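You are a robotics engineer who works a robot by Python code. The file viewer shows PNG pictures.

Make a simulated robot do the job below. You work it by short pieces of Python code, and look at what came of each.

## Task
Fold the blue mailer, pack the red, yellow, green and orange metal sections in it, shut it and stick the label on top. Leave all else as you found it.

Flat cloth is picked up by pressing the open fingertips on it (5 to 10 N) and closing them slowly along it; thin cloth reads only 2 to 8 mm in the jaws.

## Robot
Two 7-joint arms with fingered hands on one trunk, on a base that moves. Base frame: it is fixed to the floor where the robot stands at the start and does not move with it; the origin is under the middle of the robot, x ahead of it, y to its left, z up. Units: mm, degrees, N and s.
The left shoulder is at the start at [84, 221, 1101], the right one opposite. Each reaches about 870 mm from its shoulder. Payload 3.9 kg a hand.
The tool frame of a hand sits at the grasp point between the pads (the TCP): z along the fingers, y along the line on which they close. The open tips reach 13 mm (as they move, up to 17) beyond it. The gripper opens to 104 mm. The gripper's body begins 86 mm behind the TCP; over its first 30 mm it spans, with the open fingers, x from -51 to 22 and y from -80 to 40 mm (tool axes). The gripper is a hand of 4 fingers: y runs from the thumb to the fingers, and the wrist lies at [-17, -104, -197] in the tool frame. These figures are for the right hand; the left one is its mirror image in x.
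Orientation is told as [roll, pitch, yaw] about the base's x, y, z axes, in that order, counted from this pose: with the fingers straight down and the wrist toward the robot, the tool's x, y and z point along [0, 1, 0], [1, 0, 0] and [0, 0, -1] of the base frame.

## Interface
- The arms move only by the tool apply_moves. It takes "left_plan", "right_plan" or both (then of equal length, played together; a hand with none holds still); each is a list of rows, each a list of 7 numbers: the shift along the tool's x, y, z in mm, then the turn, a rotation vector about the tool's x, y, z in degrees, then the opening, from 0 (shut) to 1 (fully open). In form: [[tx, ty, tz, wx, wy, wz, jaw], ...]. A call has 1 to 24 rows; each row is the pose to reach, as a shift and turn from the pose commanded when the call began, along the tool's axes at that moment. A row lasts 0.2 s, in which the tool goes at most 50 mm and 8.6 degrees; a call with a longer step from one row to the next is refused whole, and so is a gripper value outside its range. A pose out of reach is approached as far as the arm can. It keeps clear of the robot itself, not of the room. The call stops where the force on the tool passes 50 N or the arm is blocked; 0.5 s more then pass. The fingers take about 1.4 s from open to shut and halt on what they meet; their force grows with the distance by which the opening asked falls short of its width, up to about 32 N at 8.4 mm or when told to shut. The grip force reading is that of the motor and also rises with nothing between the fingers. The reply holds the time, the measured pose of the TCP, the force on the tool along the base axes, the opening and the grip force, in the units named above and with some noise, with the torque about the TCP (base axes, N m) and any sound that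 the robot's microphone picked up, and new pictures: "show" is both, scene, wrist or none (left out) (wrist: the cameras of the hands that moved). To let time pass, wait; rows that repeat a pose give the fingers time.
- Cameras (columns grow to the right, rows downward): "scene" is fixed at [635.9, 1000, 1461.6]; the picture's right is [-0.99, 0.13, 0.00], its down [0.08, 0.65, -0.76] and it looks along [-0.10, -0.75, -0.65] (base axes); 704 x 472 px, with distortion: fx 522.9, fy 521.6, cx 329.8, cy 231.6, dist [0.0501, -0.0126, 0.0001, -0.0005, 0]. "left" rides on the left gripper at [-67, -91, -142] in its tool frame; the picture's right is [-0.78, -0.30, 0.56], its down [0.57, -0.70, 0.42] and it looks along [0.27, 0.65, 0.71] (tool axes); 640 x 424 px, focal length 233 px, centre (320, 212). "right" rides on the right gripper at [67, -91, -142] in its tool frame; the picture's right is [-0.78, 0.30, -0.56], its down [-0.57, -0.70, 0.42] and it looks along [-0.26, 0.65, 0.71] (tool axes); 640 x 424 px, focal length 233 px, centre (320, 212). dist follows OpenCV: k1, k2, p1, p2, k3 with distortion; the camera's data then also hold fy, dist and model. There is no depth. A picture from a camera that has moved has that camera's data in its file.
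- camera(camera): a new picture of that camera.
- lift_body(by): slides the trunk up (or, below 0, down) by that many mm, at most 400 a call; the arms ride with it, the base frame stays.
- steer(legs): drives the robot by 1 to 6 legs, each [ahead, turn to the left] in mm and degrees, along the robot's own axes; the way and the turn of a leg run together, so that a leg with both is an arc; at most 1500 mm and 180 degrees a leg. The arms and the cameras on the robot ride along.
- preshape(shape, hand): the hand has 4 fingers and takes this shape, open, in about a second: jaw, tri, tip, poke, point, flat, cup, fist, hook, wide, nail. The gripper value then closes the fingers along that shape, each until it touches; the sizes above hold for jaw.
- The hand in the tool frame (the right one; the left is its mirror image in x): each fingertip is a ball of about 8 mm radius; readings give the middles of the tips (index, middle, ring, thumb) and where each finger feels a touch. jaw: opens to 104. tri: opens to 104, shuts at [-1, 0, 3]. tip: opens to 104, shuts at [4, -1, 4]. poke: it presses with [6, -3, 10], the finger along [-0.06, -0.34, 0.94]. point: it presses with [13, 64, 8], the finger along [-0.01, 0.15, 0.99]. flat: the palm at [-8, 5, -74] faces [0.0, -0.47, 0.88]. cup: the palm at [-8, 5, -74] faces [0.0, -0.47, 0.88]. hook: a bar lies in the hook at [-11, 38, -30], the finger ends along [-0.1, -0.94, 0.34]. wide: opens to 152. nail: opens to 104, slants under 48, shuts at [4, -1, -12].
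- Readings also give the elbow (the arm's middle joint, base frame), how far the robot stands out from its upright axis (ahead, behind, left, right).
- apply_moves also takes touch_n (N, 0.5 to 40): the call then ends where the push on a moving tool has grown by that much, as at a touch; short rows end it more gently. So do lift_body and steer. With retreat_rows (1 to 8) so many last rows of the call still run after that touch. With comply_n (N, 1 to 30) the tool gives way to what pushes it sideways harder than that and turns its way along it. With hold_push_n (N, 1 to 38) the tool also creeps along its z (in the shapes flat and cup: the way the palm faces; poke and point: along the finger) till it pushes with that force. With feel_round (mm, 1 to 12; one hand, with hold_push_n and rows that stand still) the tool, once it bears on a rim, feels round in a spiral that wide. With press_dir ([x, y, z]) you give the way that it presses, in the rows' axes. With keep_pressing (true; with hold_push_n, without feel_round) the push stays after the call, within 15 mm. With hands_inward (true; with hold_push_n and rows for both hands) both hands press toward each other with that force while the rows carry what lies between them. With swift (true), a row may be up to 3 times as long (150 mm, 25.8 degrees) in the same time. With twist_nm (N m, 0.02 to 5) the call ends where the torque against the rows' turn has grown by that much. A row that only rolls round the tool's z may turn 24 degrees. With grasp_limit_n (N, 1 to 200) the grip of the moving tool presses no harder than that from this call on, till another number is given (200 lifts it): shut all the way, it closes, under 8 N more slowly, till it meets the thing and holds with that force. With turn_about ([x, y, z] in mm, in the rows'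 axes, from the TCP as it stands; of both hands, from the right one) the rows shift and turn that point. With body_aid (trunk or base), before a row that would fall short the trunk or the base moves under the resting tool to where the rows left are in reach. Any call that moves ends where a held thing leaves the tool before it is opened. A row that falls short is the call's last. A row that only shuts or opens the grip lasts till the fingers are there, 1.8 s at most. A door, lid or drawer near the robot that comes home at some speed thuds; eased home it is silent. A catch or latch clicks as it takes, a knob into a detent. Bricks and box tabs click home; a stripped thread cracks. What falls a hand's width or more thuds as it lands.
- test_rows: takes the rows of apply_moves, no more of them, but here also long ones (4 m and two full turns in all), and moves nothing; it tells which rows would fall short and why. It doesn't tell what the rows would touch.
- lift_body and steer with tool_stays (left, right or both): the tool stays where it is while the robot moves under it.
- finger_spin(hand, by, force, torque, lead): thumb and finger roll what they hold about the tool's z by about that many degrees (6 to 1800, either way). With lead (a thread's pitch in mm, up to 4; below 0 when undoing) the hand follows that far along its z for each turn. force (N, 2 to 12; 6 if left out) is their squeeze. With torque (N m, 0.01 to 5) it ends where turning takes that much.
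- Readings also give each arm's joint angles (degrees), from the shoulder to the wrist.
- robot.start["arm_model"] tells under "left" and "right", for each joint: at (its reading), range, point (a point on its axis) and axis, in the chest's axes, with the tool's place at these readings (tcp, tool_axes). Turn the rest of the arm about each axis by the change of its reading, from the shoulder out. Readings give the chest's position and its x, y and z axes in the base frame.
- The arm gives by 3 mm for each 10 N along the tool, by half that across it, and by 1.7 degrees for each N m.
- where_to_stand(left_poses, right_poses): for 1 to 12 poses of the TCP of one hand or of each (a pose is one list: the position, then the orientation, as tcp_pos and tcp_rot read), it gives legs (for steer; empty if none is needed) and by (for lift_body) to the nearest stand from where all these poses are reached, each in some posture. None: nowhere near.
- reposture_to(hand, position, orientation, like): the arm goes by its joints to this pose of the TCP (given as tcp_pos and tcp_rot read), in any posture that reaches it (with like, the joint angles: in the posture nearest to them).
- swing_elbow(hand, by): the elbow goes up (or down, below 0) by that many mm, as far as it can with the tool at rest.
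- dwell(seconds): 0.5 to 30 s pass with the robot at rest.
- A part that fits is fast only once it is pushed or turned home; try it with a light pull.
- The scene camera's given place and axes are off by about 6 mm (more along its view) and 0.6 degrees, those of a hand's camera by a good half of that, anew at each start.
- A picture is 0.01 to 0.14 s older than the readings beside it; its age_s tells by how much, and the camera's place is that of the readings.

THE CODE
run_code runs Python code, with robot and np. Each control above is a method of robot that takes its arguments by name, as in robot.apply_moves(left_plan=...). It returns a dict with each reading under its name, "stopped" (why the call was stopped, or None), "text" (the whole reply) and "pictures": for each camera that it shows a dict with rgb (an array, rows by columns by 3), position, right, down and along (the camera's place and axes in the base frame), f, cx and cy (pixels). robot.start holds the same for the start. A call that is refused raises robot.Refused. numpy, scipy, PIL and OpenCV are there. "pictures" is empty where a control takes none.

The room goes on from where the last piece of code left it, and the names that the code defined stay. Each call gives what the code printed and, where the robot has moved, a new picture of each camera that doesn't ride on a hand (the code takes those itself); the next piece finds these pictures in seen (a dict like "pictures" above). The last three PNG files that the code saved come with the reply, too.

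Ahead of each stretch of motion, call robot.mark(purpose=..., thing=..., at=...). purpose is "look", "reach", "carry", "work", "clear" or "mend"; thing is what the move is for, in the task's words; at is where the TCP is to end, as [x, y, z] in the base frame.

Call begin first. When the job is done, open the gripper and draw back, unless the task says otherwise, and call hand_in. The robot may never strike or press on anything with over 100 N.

Request:
begin()

```text
The code runs in /workdir/runs/start0.
clock: 0.0
left_tcp_pos: [594.1, 204.9, 1016.9]
left_tcp_rot: [0.0, 0.0, 0.0]
left_ft_force: [0.5, -0.1, -0.2]
left_moment: [0.03, -0.01, -0.01]
left_grip_width: 103.7
left_finger_force: 0.1
left_shape: jaw
left_fingertips: [[-12.2, 58.9, 2.6], [11.5, 59.9, 4.1], [35.4, 60.0, -0.2], [-0.3, -60.1, 1.0]]
left_joint angles: [42.8, 29.1, -10.0, 114.5, 28.1, -112.0, 31.9]
left_elbow: [297.0, 329.2, 938.3]
right_tcp_pos: [524.8, -291.6, 957.8]
right_tcp_rot: [0.0, 0.0, 0.1]
right_ft_force: [-0.3, 0.2, 0.3]
right_moment: [-0.01, 0.04, -0.03]
right_grip_width: 103.5
right_finger_force: 0.1
right_shape: jaw
right_fingertips: [[12.6, 59.1, 2.9], [-11.3, 59.4, 3.9], [-34.6, 58.7, 0.1], [-0.6, -59.2, 0.9]]
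right_joint angles: [20.5, 34.3, 2.2, 129.6, 32.3, -107.8, 25.0]
right_elbow: [202.5, -377.8, 882.7]
trunk travel left (down, up): [-548.0, 392.0]
robot x, y, heading: [0.6, 2.1, 0.1]
stands out: [671.0, 235.0, 401.0, 453.0]
chest position: [1.6, 0.2, 1099.7]
chest axes: [[1.0, 0.0, -0.0002], [0.0, 1.0, 0.0], [0.0002, 0.0, 1.0]]
at 0 s; pictures: scene
```

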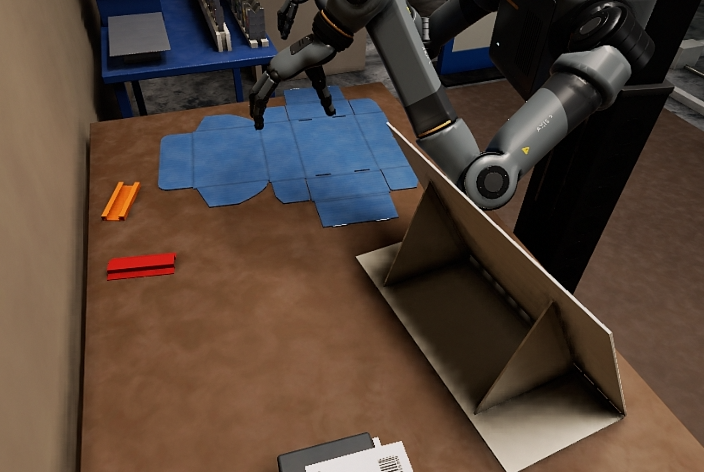

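```python
from PIL import Image
import json
print(robot.start.keys())
print(robot.start['text'])
print(json.dumps(robot.start['arm_model'],default=lambda o:o.tolist()))
def save(p,name,scale=2):
    im=Image.fromarray(p['rgb']); im=im.resize((im.width*scale,im.height*scale),Image.LANCZOS); im.save(name)
P={}
for c in ['scene','left','right']:
    r=robot.camera(camera=c)
    P[c]=r['pictures'][c]
    print(c,{k:v for k,v in P[c].items() if k!='rgb'})
    save(P[c],c+'.png')
```

```text
dict_keys(['stopped', 'text', 'clock', 'left_tcp_pos', 'left_tcp_rot', 'left_ft_force', 'left_moment', 'left_grip_width', 'left_finger_force', 'left_shape', 'left_fingertips', 'left_joint angles', 'left_elbow', 'right_tcp_pos', 'right_tcp_rot', 'right_ft_force', 'right_moment', 'right_grip_width', 'right_finger_force', 'right_shape', 'right_fingertips', 'right_joint angles', 'right_elbow', 'trunk travel left (down, up)', 'robot x, y, heading', 'stands out', 'chest position', 'chest axes', 'pictures', 'arm_model'])
clock: 0.0
left_tcp_pos: [594.1, 204.9, 1016.9]
left_tcp_rot: [0.0, 0.0, 0.0]
left_ft_force: [0.5, -0.1, -0.2]
left_moment: [0.03, -0.01, -0.01]
left_grip_width: 103.7
left_finger_force: 0.1
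left_shape: jaw
left_fingertips: [[-12.2, 58.9, 2.6], [11.5, 59.9, 4.1], [35.4, 60.0, -0.2], [-0.3, -60.1, 1.0]]
left_joint angles: [42.8, 29.1, -10.0, 114.5, 28.1, -112.0, 31.9]
left_elbow: [297.0, 329.2, 938.3]
right_tcp_pos: [524.8, -291.6, 957.8]
right_tcp_rot: [0.0, 0.0, 0.1]
right_ft_force: [-0.3, 0.2, 0.3]
right_moment: [-0.01, 0.04, -0.03]
right_grip_width: 103.5
right_finger_force: 0.1
right_shape: jaw
right_fingertips: [[12.6, 59.1, 2.9], [-11.3, 59.4, 3.9], [-34.6, 58.7, 0.1], [-0.6, -59.2, 0.9]]
right_joint angles: [20.5, 34.3, 2.2, 129.6, 32.3, -107.8, 25.0]
right_elbow: [202.5, -377.8, 882.7]
trunk travel left (down, up): [-548.0, 392.0]
robot x, y, heading: [0.6, 2.1, 0.1]
stands out: [671.0, 235.0, 401.0, 453.0]
chest position: [1.6, 0.2, 1099.7]
chest axes: [[1.0, 0.0, -0.0002], [0.0, 1.0, 0.0], [0.0002, 0.0, 1.0]]
{"left": {"at": [42.83, 29.05, -9.98, 114.5, 28.12, -112.01, 31.9], "range": [[-66.0, 170.0], [-23.0, 147.0], [-147.0, 147.0], [2.0, 144.0], [-164.0, 164.0], [-115.0, 115.0], [-172.0, 172.0]], "point": [[69.8, 153.6, -3.9], [83.8, 221.5, 1.3], [141.5, 256.9, -52.9], [298.4, 329.1, -162.6], [369.7, 282.4, -88.2], [489.1, 221.1, 110.5], [522.2, 221.1, 66.5]], "axis": [[0.0001, -0.9553, -0.2955], [0.7333, -0.2009, 0.6495], [-0.6654, -0.4085, 0.6248], [0.0106, -0.8421, -0.5393], [-0.4033, 0.4899, -0.7729], [-0.4219, -0.849, -0.318], [-0.6016, -0.0002, 0.7988]], "slides": [false, false, false, false, false, false, false], "tcp": [593.5, 204.4, -86.1], "tool_axes": [[-0.0002, 1.0, 0.0001], [1.0, 0.0002, -0.0003], [-0.0003, 0.0001, -1.0]]}, "right": {"at": [20.49, 34.29, 2.17, 129.56, 32.29, -107.76, 24.99], "range": [[-66.0, 170.0], [-23.0, 147.0], [-147.0, 147.0], [2.0, 144.0], [-164.0, 164.0], [-115.0, 115.0], [-172.0, 172.0]], "point": [[69.8, -153.5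, -3.9], [77.0, -222.6, -2.7], [106.0, -270.0, -69.3], [201.6, -378.3, -214.3], [282.1, -345.5, -142.0], [420.0, -307.9, 50.6], [453.1, -307.9, 6.6]], "axis": [[-0.0001, -0.9553, 0.2955], [-0.9367, -0.1035, -0.3346], [0.3347, -0.5456, -0.7683], [-0.1385, -0.835, 0.5326], [0.5055, 0.4029, 0.763], [0.3379, -0.9061, 0.2546], [0.6019, 0.0001, -0.7986]], "slides": [false, false, false, false, false, false, false], "tcp": [524.5, -291.1, -146.0], "tool_axes": [[-0.0006, 1.0, -0.0003], [1.0, 0.0006, 0.0001], [0.0001, -0.0003, -1.0]]}}
scene {'position': array([ 635.9, 1000. , 1461.6]), 'right': array([-0.9919,  0.1273,  0.    ]), 'down': array([ 0.0832,  0.6481, -0.757 ]), 'along': array([-0.0964, -0.7509, -0.6534]), 'f': 522.9, 'cx': 329.8, 'cy': 231.6, 'fy': 521.6, 'dist': array([ 0.0501, -0.0126,  0.0001, -0.0005,  0.    ]), 'model': 'radial', 'age_s': 0.089}
left {'position': array([ 502.1,  137.8, 1159.9]), 'right': array([-0.2958, -0.7751, -0.5583]), 'down': array([-0.702 ,  0.5728, -0.4232]), 'along': array([ 0.6479,  0.2668, -0.7135]), 'f': 233.4, 'cx': 320.0, 'cy': 212.0, 'age_s': 0.079}
right {'position': array([ 434. , -224.5, 1099.2]), 'right': array([ 0.2978, -0.7757,  0.5565]), 'down': array([-0.7015, -0.5731, -0.4235]), 'along': array([ 0.6475, -0.2642, -0.7149]), 'f': 233.4, 'cx': 320.0, 'cy': 212.0, 'age_s': 0.078}
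at 0 s; pictures: scene.png, left.png, right.png
```

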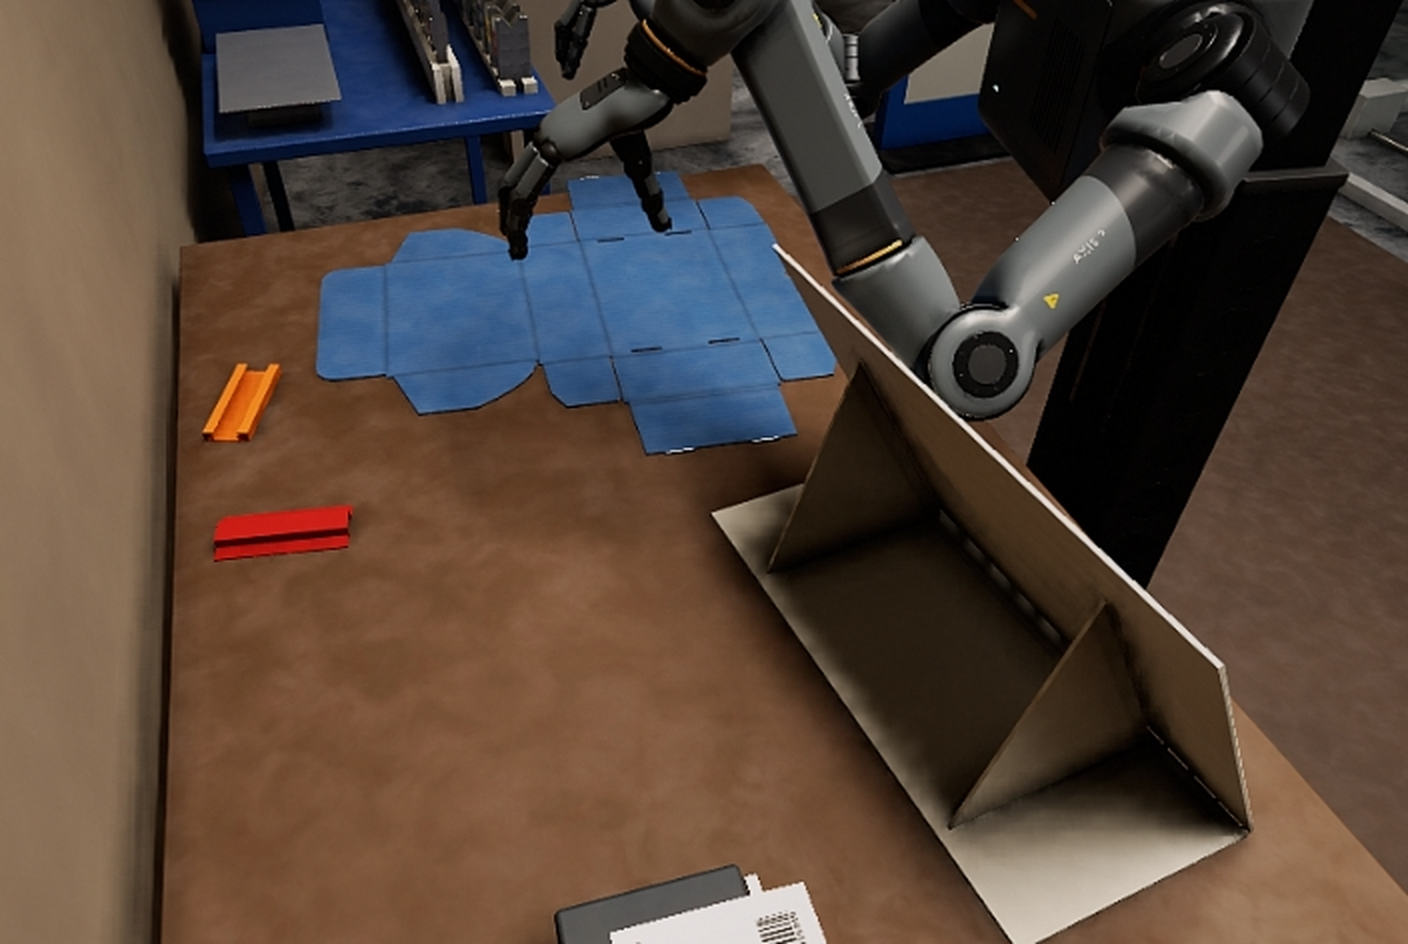

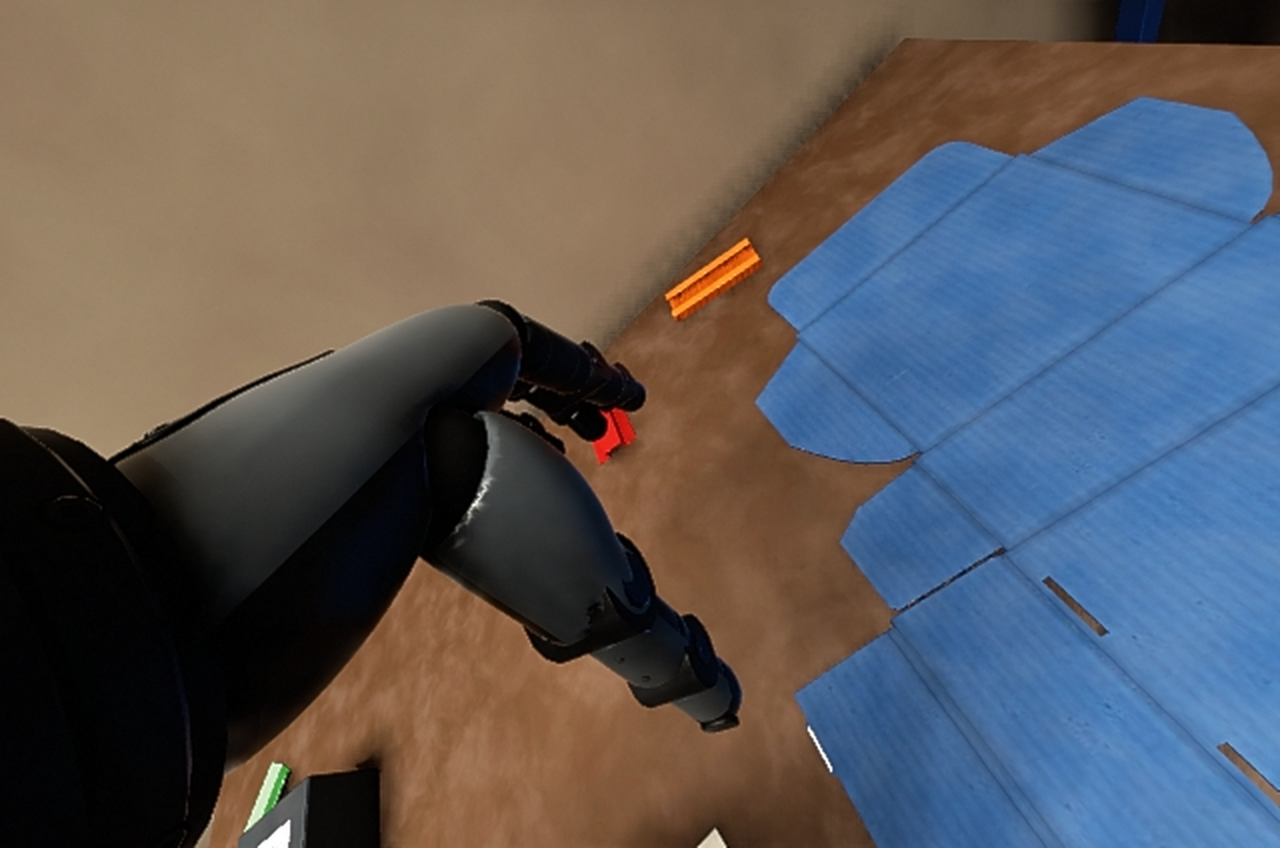

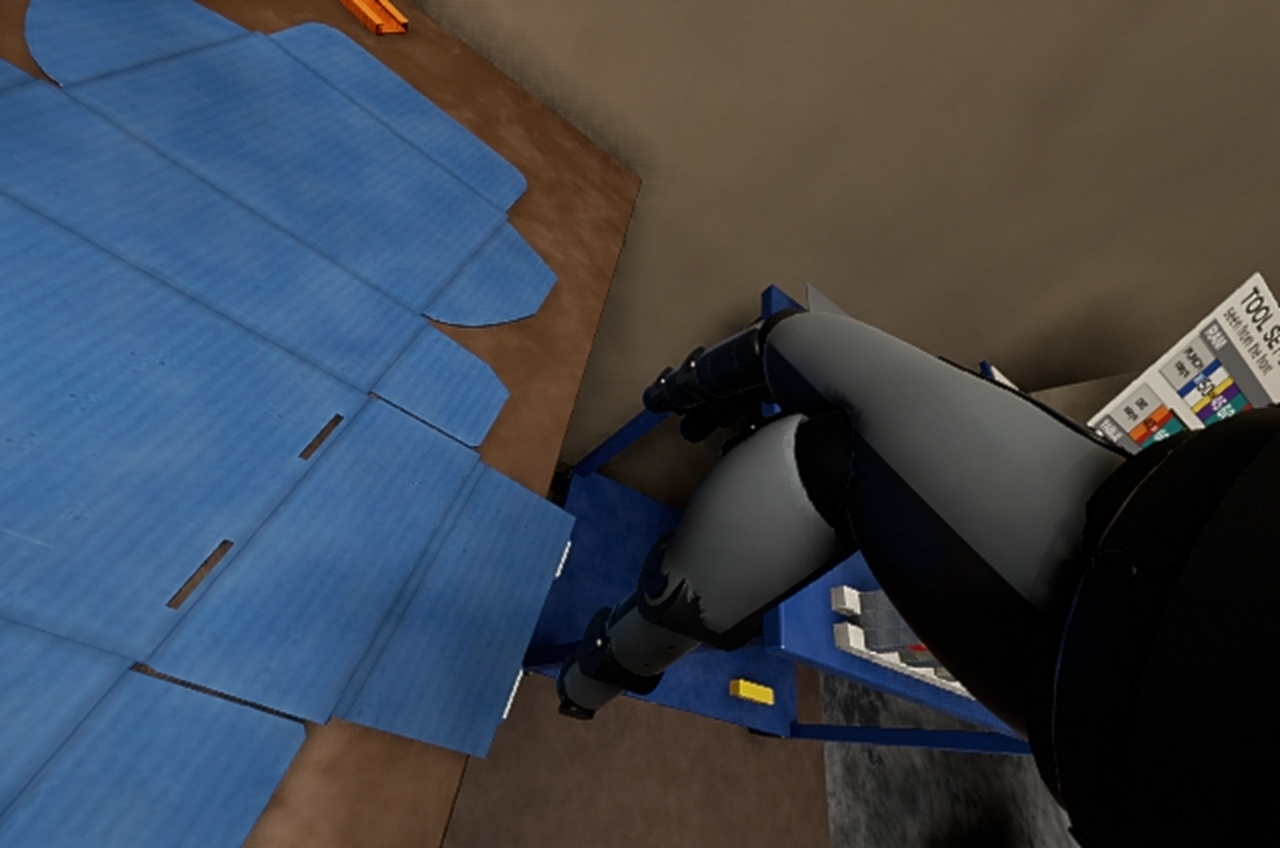

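```python
import cv2
from scipy.spatial.transform import Rotation as Rot
np.set_printoptions(precision=1,suppress=True,linewidth=160)
def Kd(p):
    K=np.array([[p['f'],0,p['cx']],[0,p.get('fy',p['f']),p['cy']],[0,0,1.]])
    return K,np.array(p.get('dist',np.zeros(5)),float)
def Rc(p): return np.array([p['right'],p['down'],p['along']],float)
def ray(p,u,v):
    K,d=Kd(p)
    x=cv2.undistortPoints(np.array([[[u,v]]],float),K,d)[0,0]
    r=Rc(p).T@np.array([x[0],x[1],1.]); return np.array(p['position'],float),r/np.linalg.norm(r)
def onz(p,u,v,z):
    o,r=ray(p,u,v); return o+r*(z-o[2])/r[2]
def tri(*obs):
    A=np.zeros((3,3));b=np.zeros(3);L=[]
    for p,u,v in obs:
        o,r=ray(p,u,v);M=np.eye(3)-np.outer(r,r);A+=M;b+=M@o;L.append((o,M))
    x=np.linalg.solve(A,b); return x,[round(float(np.linalg.norm(M@(x-o))),1) for o,M in L]
def proj(p,X):
    X=np.atleast_2d(np.array(X,float));K,d=Kd(p)
    c=(X-np.array(p['position']))@Rc(p).T
    x=c[:,0]/c[:,2];y=c[:,1]/c[:,2];r2=x*x+y*y
    k=1+d[0]*r2+d[1]*r2**2+d[4]*r2**3
    xd=x*k+2*d[2]*x*y+d[3]*(r2+2*x*x);yd=y*k+d[2]*(r2+2*y*y)+2*d[3]*x*y
    uv=np.stack([K[0,0]*xd+K[0,2],K[1,1]*yd+K[1,2]],1); uv[c[:,2]<=0]=-1e4
    return uv
def ortho(p,z,x0,x1,y0,y1,s=1.0,grid=50):
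    # picture: up = +x, left = +y
    xs=np.arange(x1,x0,-1/s);ys=np.arange(y1,y0,-1/s)
    Y,X=np.meshgrid(ys,xs);uv=proj(p,np.stack([X.ravel(),Y.ravel(),np.full(X.size,z)],1)).astype(np.float32)
    im=cv2.remap(p['rgb'],uv[:,0].reshape(X.shape),uv[:,1].reshape(X.shape),cv2.INTER_CUBIC)
    im=np.ascontiguousarray(im)
    if grid:
        for x in np.arange(np.ceil(x0/grid)*grid,x1,grid):
            r=int(round((x1-x)*s))
            cv2.putText(im,str(int(x)),(2,r-2),0,0.4,(255,255,0),1)
            for y in np.arange(np.ceil(y0/grid)*grid,y1,grid):
                c=int(round((y1-y)*s)); cv2.drawMarker(im,(c,r),(255,255,0),cv2.MARKER_CROSS,5,1)
        for y in np.arange(np.ceil(y0/grid)*grid,y1,grid):
            c=int(round((y1-y)*s));cv2.putText(im,str(int(y)),(c+2,12),0,0.4,(255,255,0),1)
    return im
def crop(p,u0,v0,u1,v1,name,s=6,gain=1.0):
    im=np.clip(p['rgb'][v0:v1,u0:u1].astype(float)*gain,0,255).astype(np.uint8)
    im=cv2.resize(im,None,fx=s,fy=s,interpolation=cv2.INTER_CUBIC)
    st=10 if (u1-u0)<200 else 20
    for u in range((u0+st-1)//st*st,u1,st):
        c=int((u-u0+.5)*s);cv2.line(im,(c,0),(c,6),(255,255,0),1);cv2.putText(im,str(u),(c+2,16),0,0.4,(255,255,0),1)
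    for v in range((v0+st-1)//st*st,v1,st):
        c=int((v-v0+.5)*s);cv2.line(im,(0,c),(6,c),(255,255,0),1);cv2.putText(im,str(v),(8,c+4),0,0.4,(255,255,0),1)
    Image.fromarray(im).save(name)
S,L,R=P['scene'],P['left'],P['right']
h=lambda p,u,v:(p,(u-.5)/2,(v-.5)/2)
print('table far right corner',tri(h(S,181,247),h(L,906,39),h(R,641,180)))
print('lid/back R',tri(h(L,1254,222),h(R,424,316)))
print('lid/back L',tri(h(S,538,362),h(L,919,453),h(R,61,86)))
print('lid/flap L',tri(h(S,386,376),h(L,799,333),h(R,262,33)))
print('lid/flap R',tri(h(S,385,265),h(L,1016,156),h(R,506,216)))
print('base/back L',tri(h(S,612,357),h(L,1003,551)))
print('base/back R',tri(h(S,578,241),h(R,370,394)))
print('base/front R',tri(h(S,708,228),h(R,133,665)))
```

```text
table far right corner (array([1061.1, -205.5,  806.5]), [16.7, 6.2, 10.7])
lid/back R (array([ 662.6, -146.5,  801.2]), [0.5, 0.5])
lid/back L (array([645.6,  77.7, 808.2]), [7.4, 7.7, 5.0])
lid/flap L (array([800.8,  85.6, 807.6]), [10.2, 6.2, 6.0])
lid/flap R (array([ 815.2, -131.7,  811.1]), [13.6, 7.3, 8.5])
base/back L (array([566.7,  88.8, 822.6]), [3.7, 3.7])
base/back R (array([ 583.6, -164.1,  821.1]), [5.7, 5.7])
base/front R (array([ 425.9, -173.8,  825.7]), [1.4, 1.4])
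at 0 s; pictures: none, as the robot has not moved
```

```python
for n,p in P.items():
    Image.fromarray(ortho(p,801,250,1100,-400,500 if n!='scene' else 900,1.2)).save('o_'+n+'.png')
```

```text
at 0 s; pictures: o_scene.png, o_left.png, o_right.png
```

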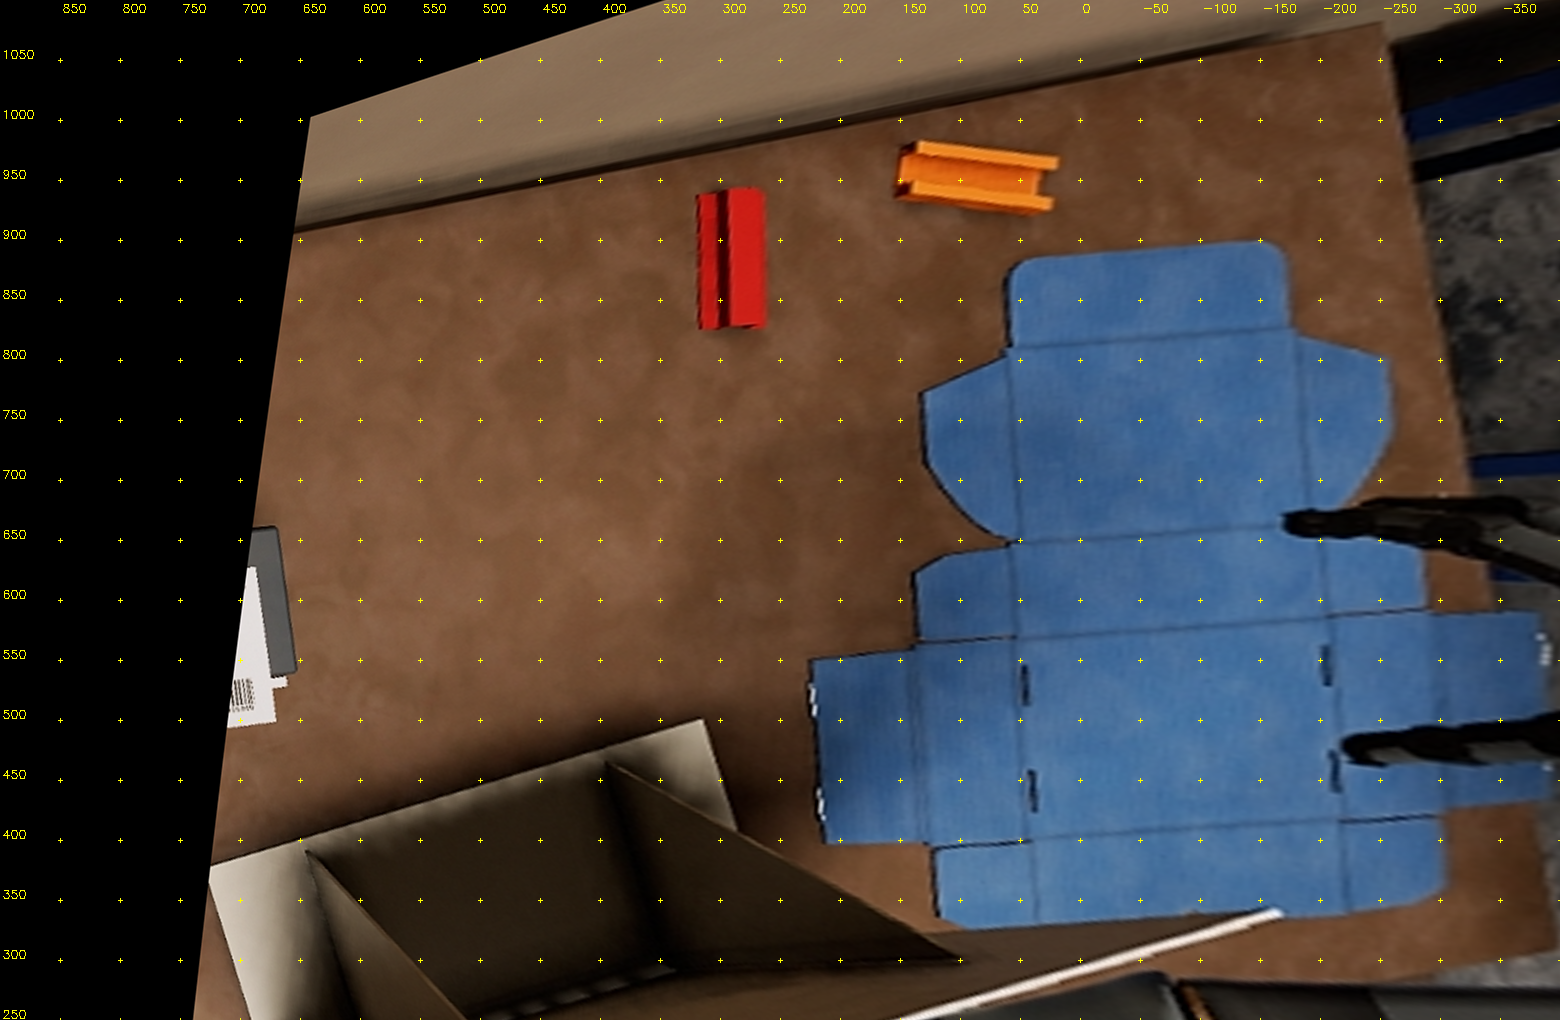

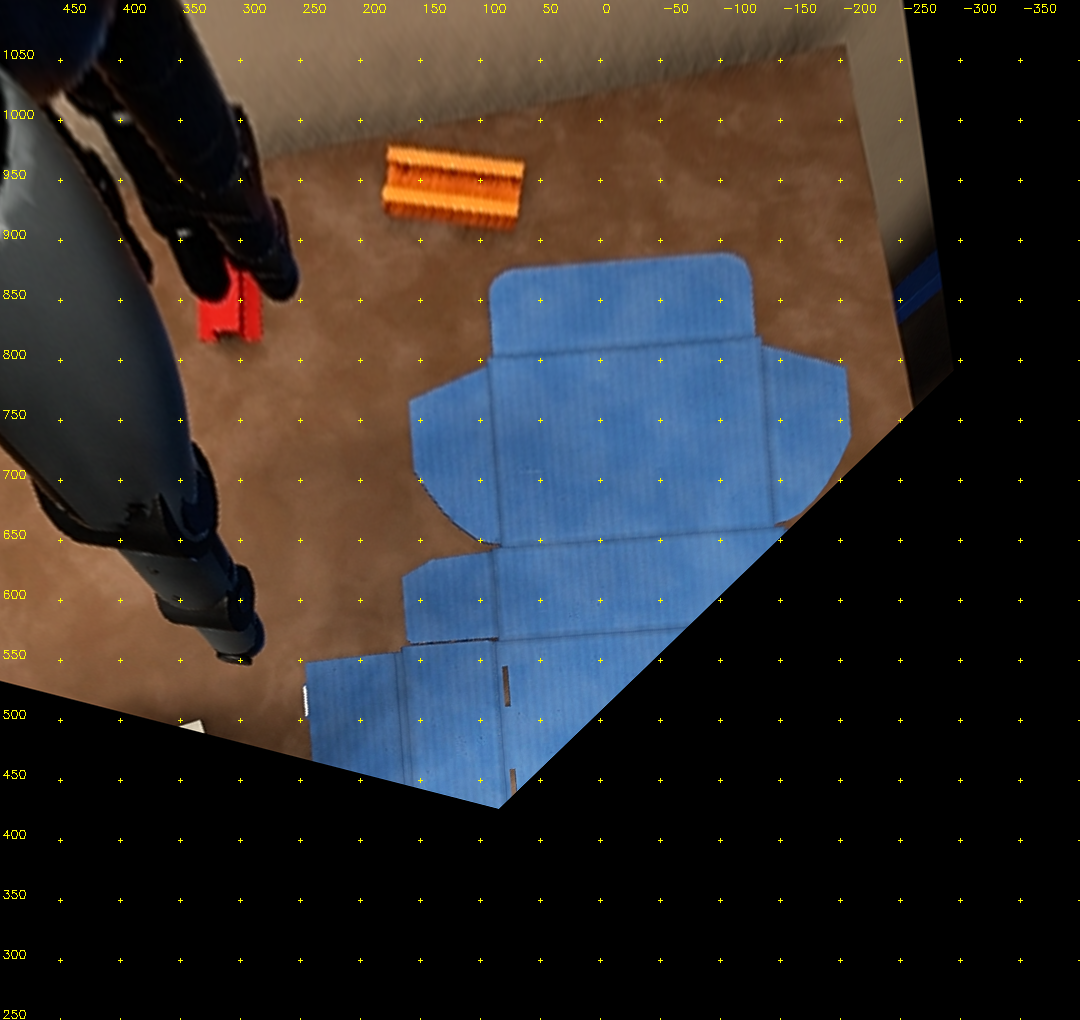

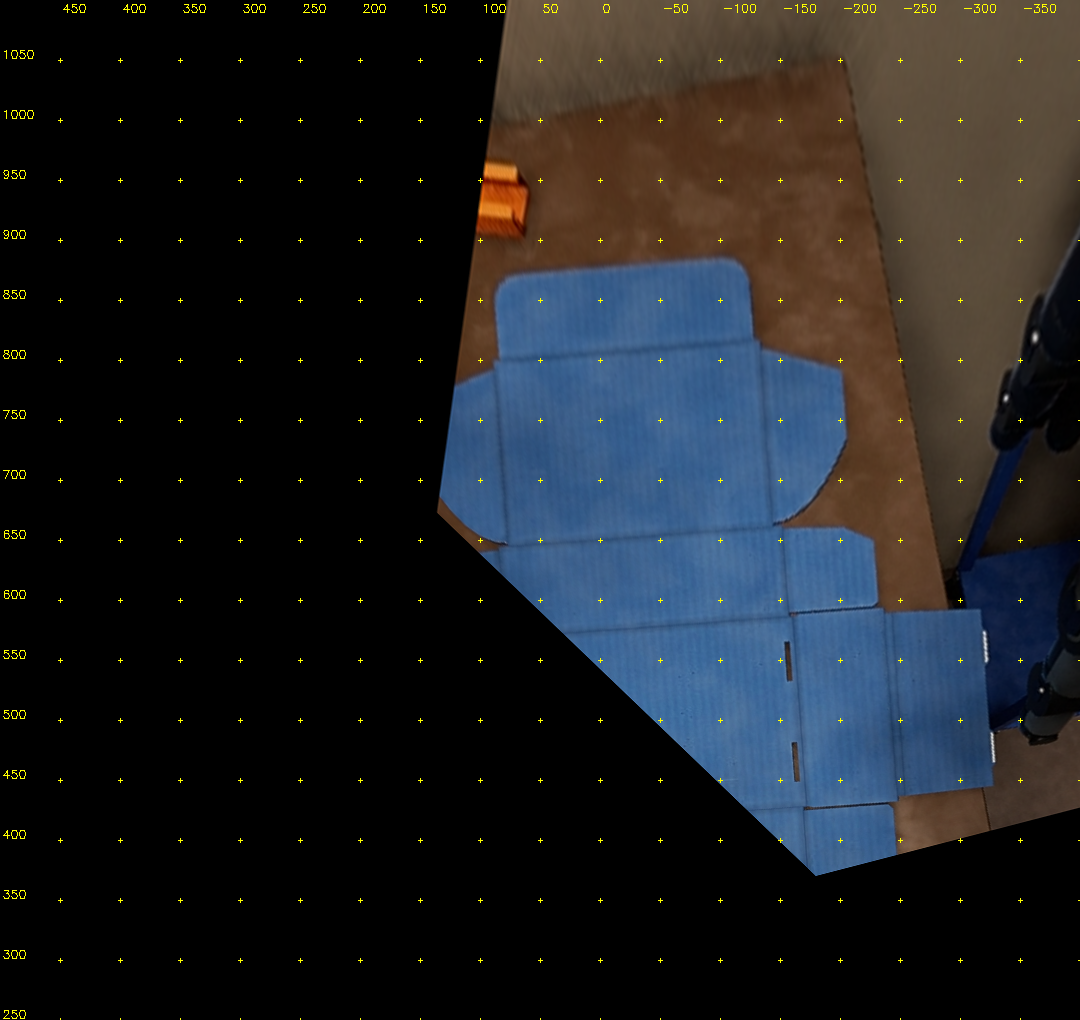

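```python
def avg(c,n=6):
    ps=[robot.camera(camera=c)['pictures'][c] for i in range(n)]
    p=dict(ps[-1]); p['rgb']=np.mean([q['rgb'].astype(float) for q in ps],0).round().astype(np.uint8)
    for k in ['position','right','down','along']: p[k]=np.mean([q[k] for q in ps],0)
    p['sd']=np.std([q['position'] for q in ps],0)
    return p
S,L,R=avg('scene'),avg('left'),avg('right')
S0,L0,R0=S,L,R
print(L['position'],L['sd'],R['position'],R['sd'])
crop(S,150,75,430,240,'a.png',5,1.3)
crop(L,370,200,640,424,'b.png',5,1.3)
crop(R,0,140,320,424,'c.png',4,1.5)
```

```text
[ 502.1  137.8 1159.9] [0. 0. 0.] [ 434.  -224.5 1099.2] [0. 0. 0.]
at 0 s; pictures: a.png, b.png, c.png
```

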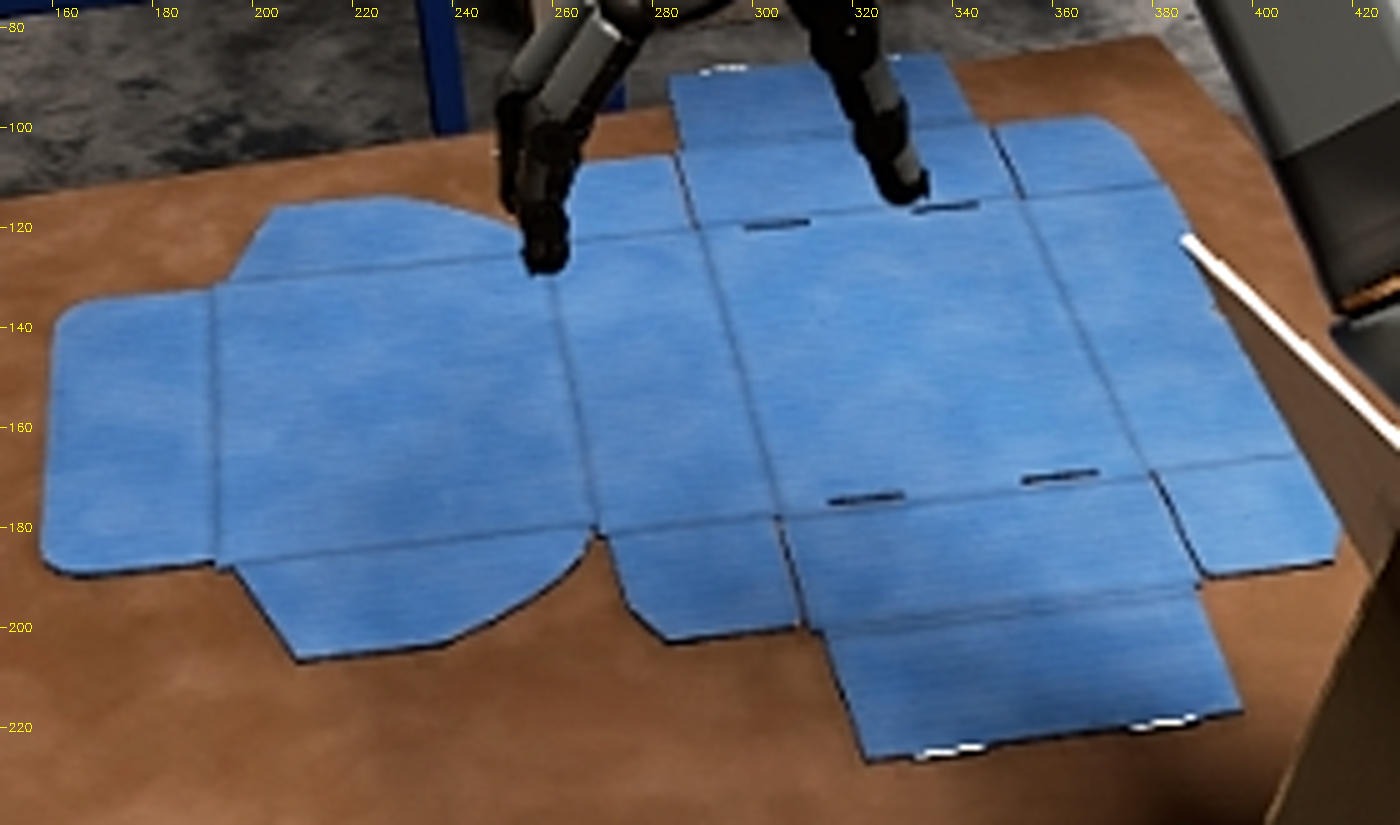

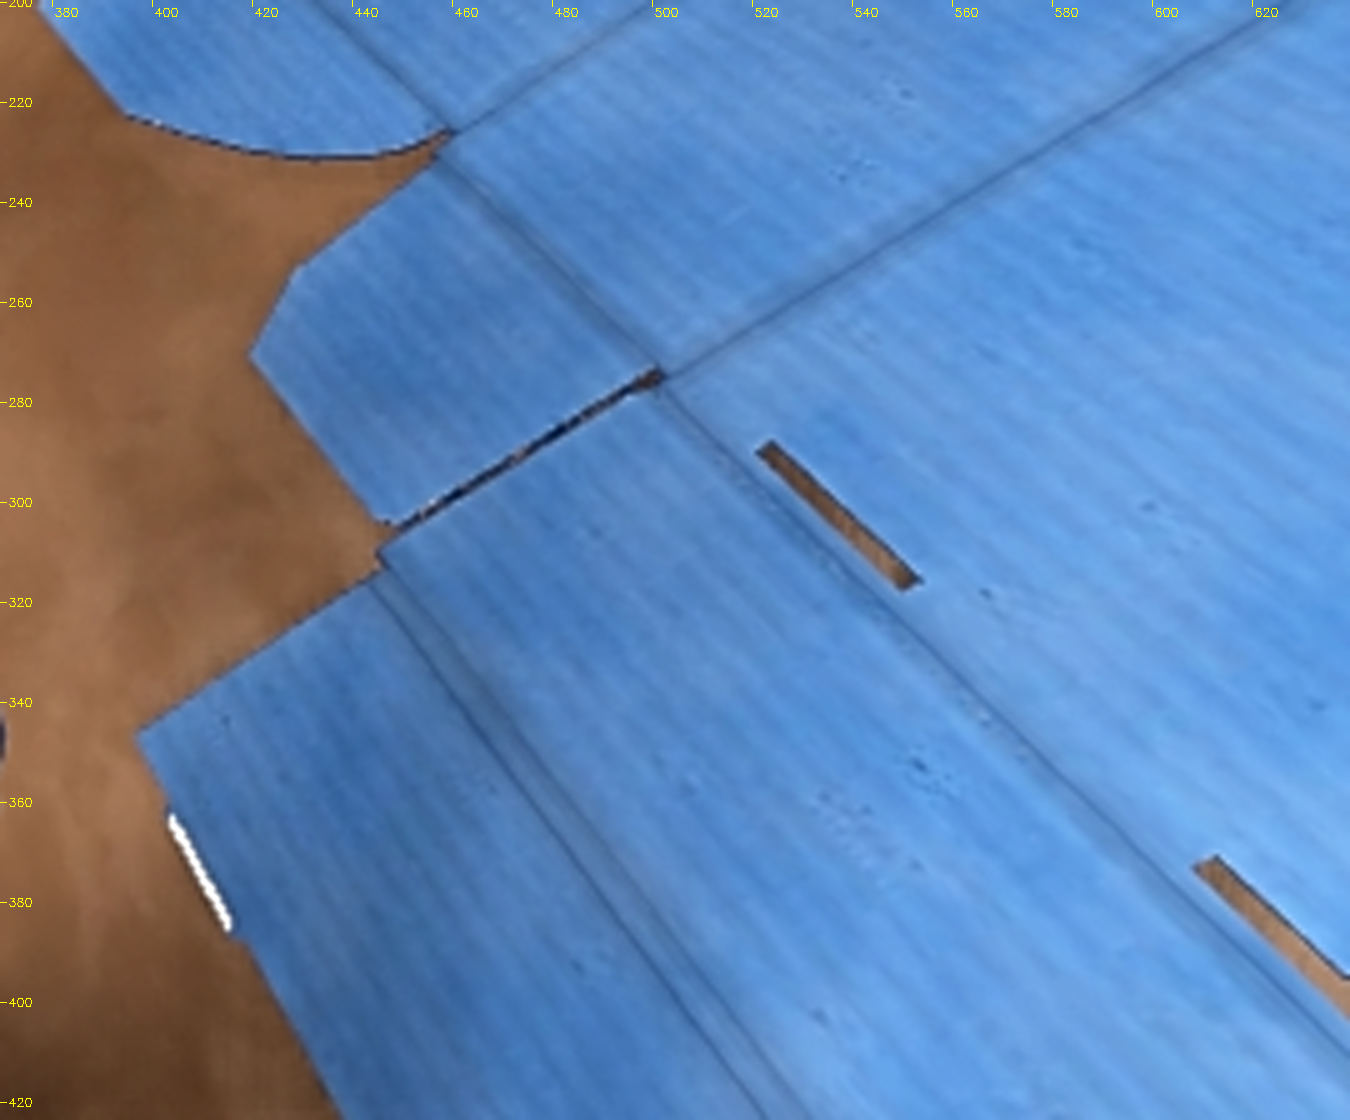

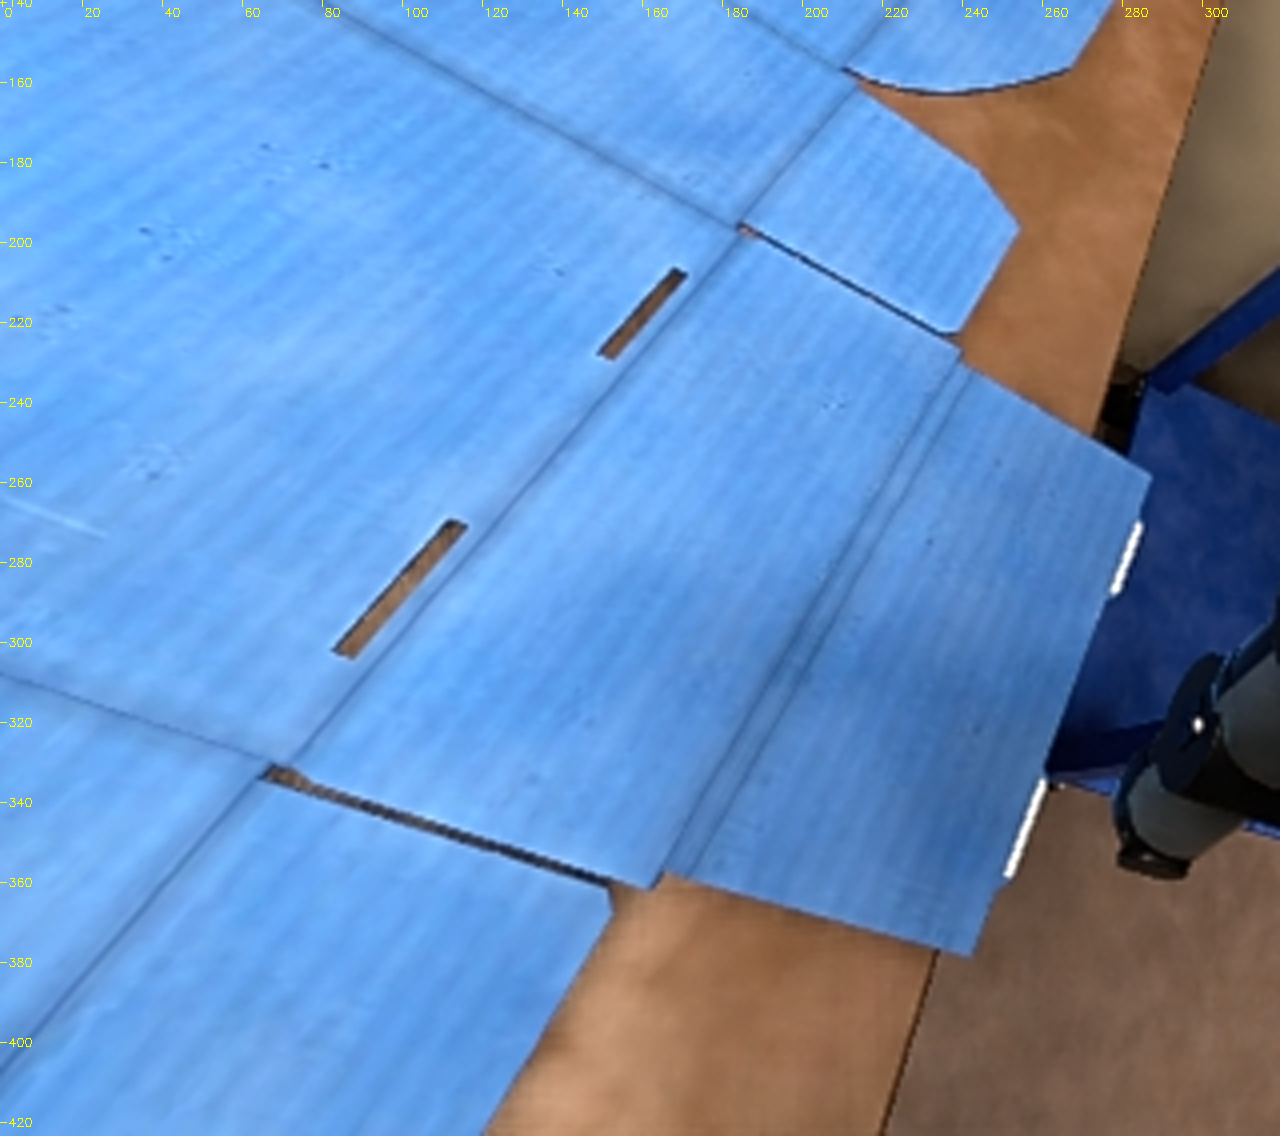

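```python
crop(L,370,10,640,240,'a.png',5,1.3)
crop(R,0,0,290,200,'b.png',5,1.5)
crop(L,90,360,380,424,'c.png',5,1.5)
```

```text
at 0 s; pictures: a.png, b.png, c.png
```

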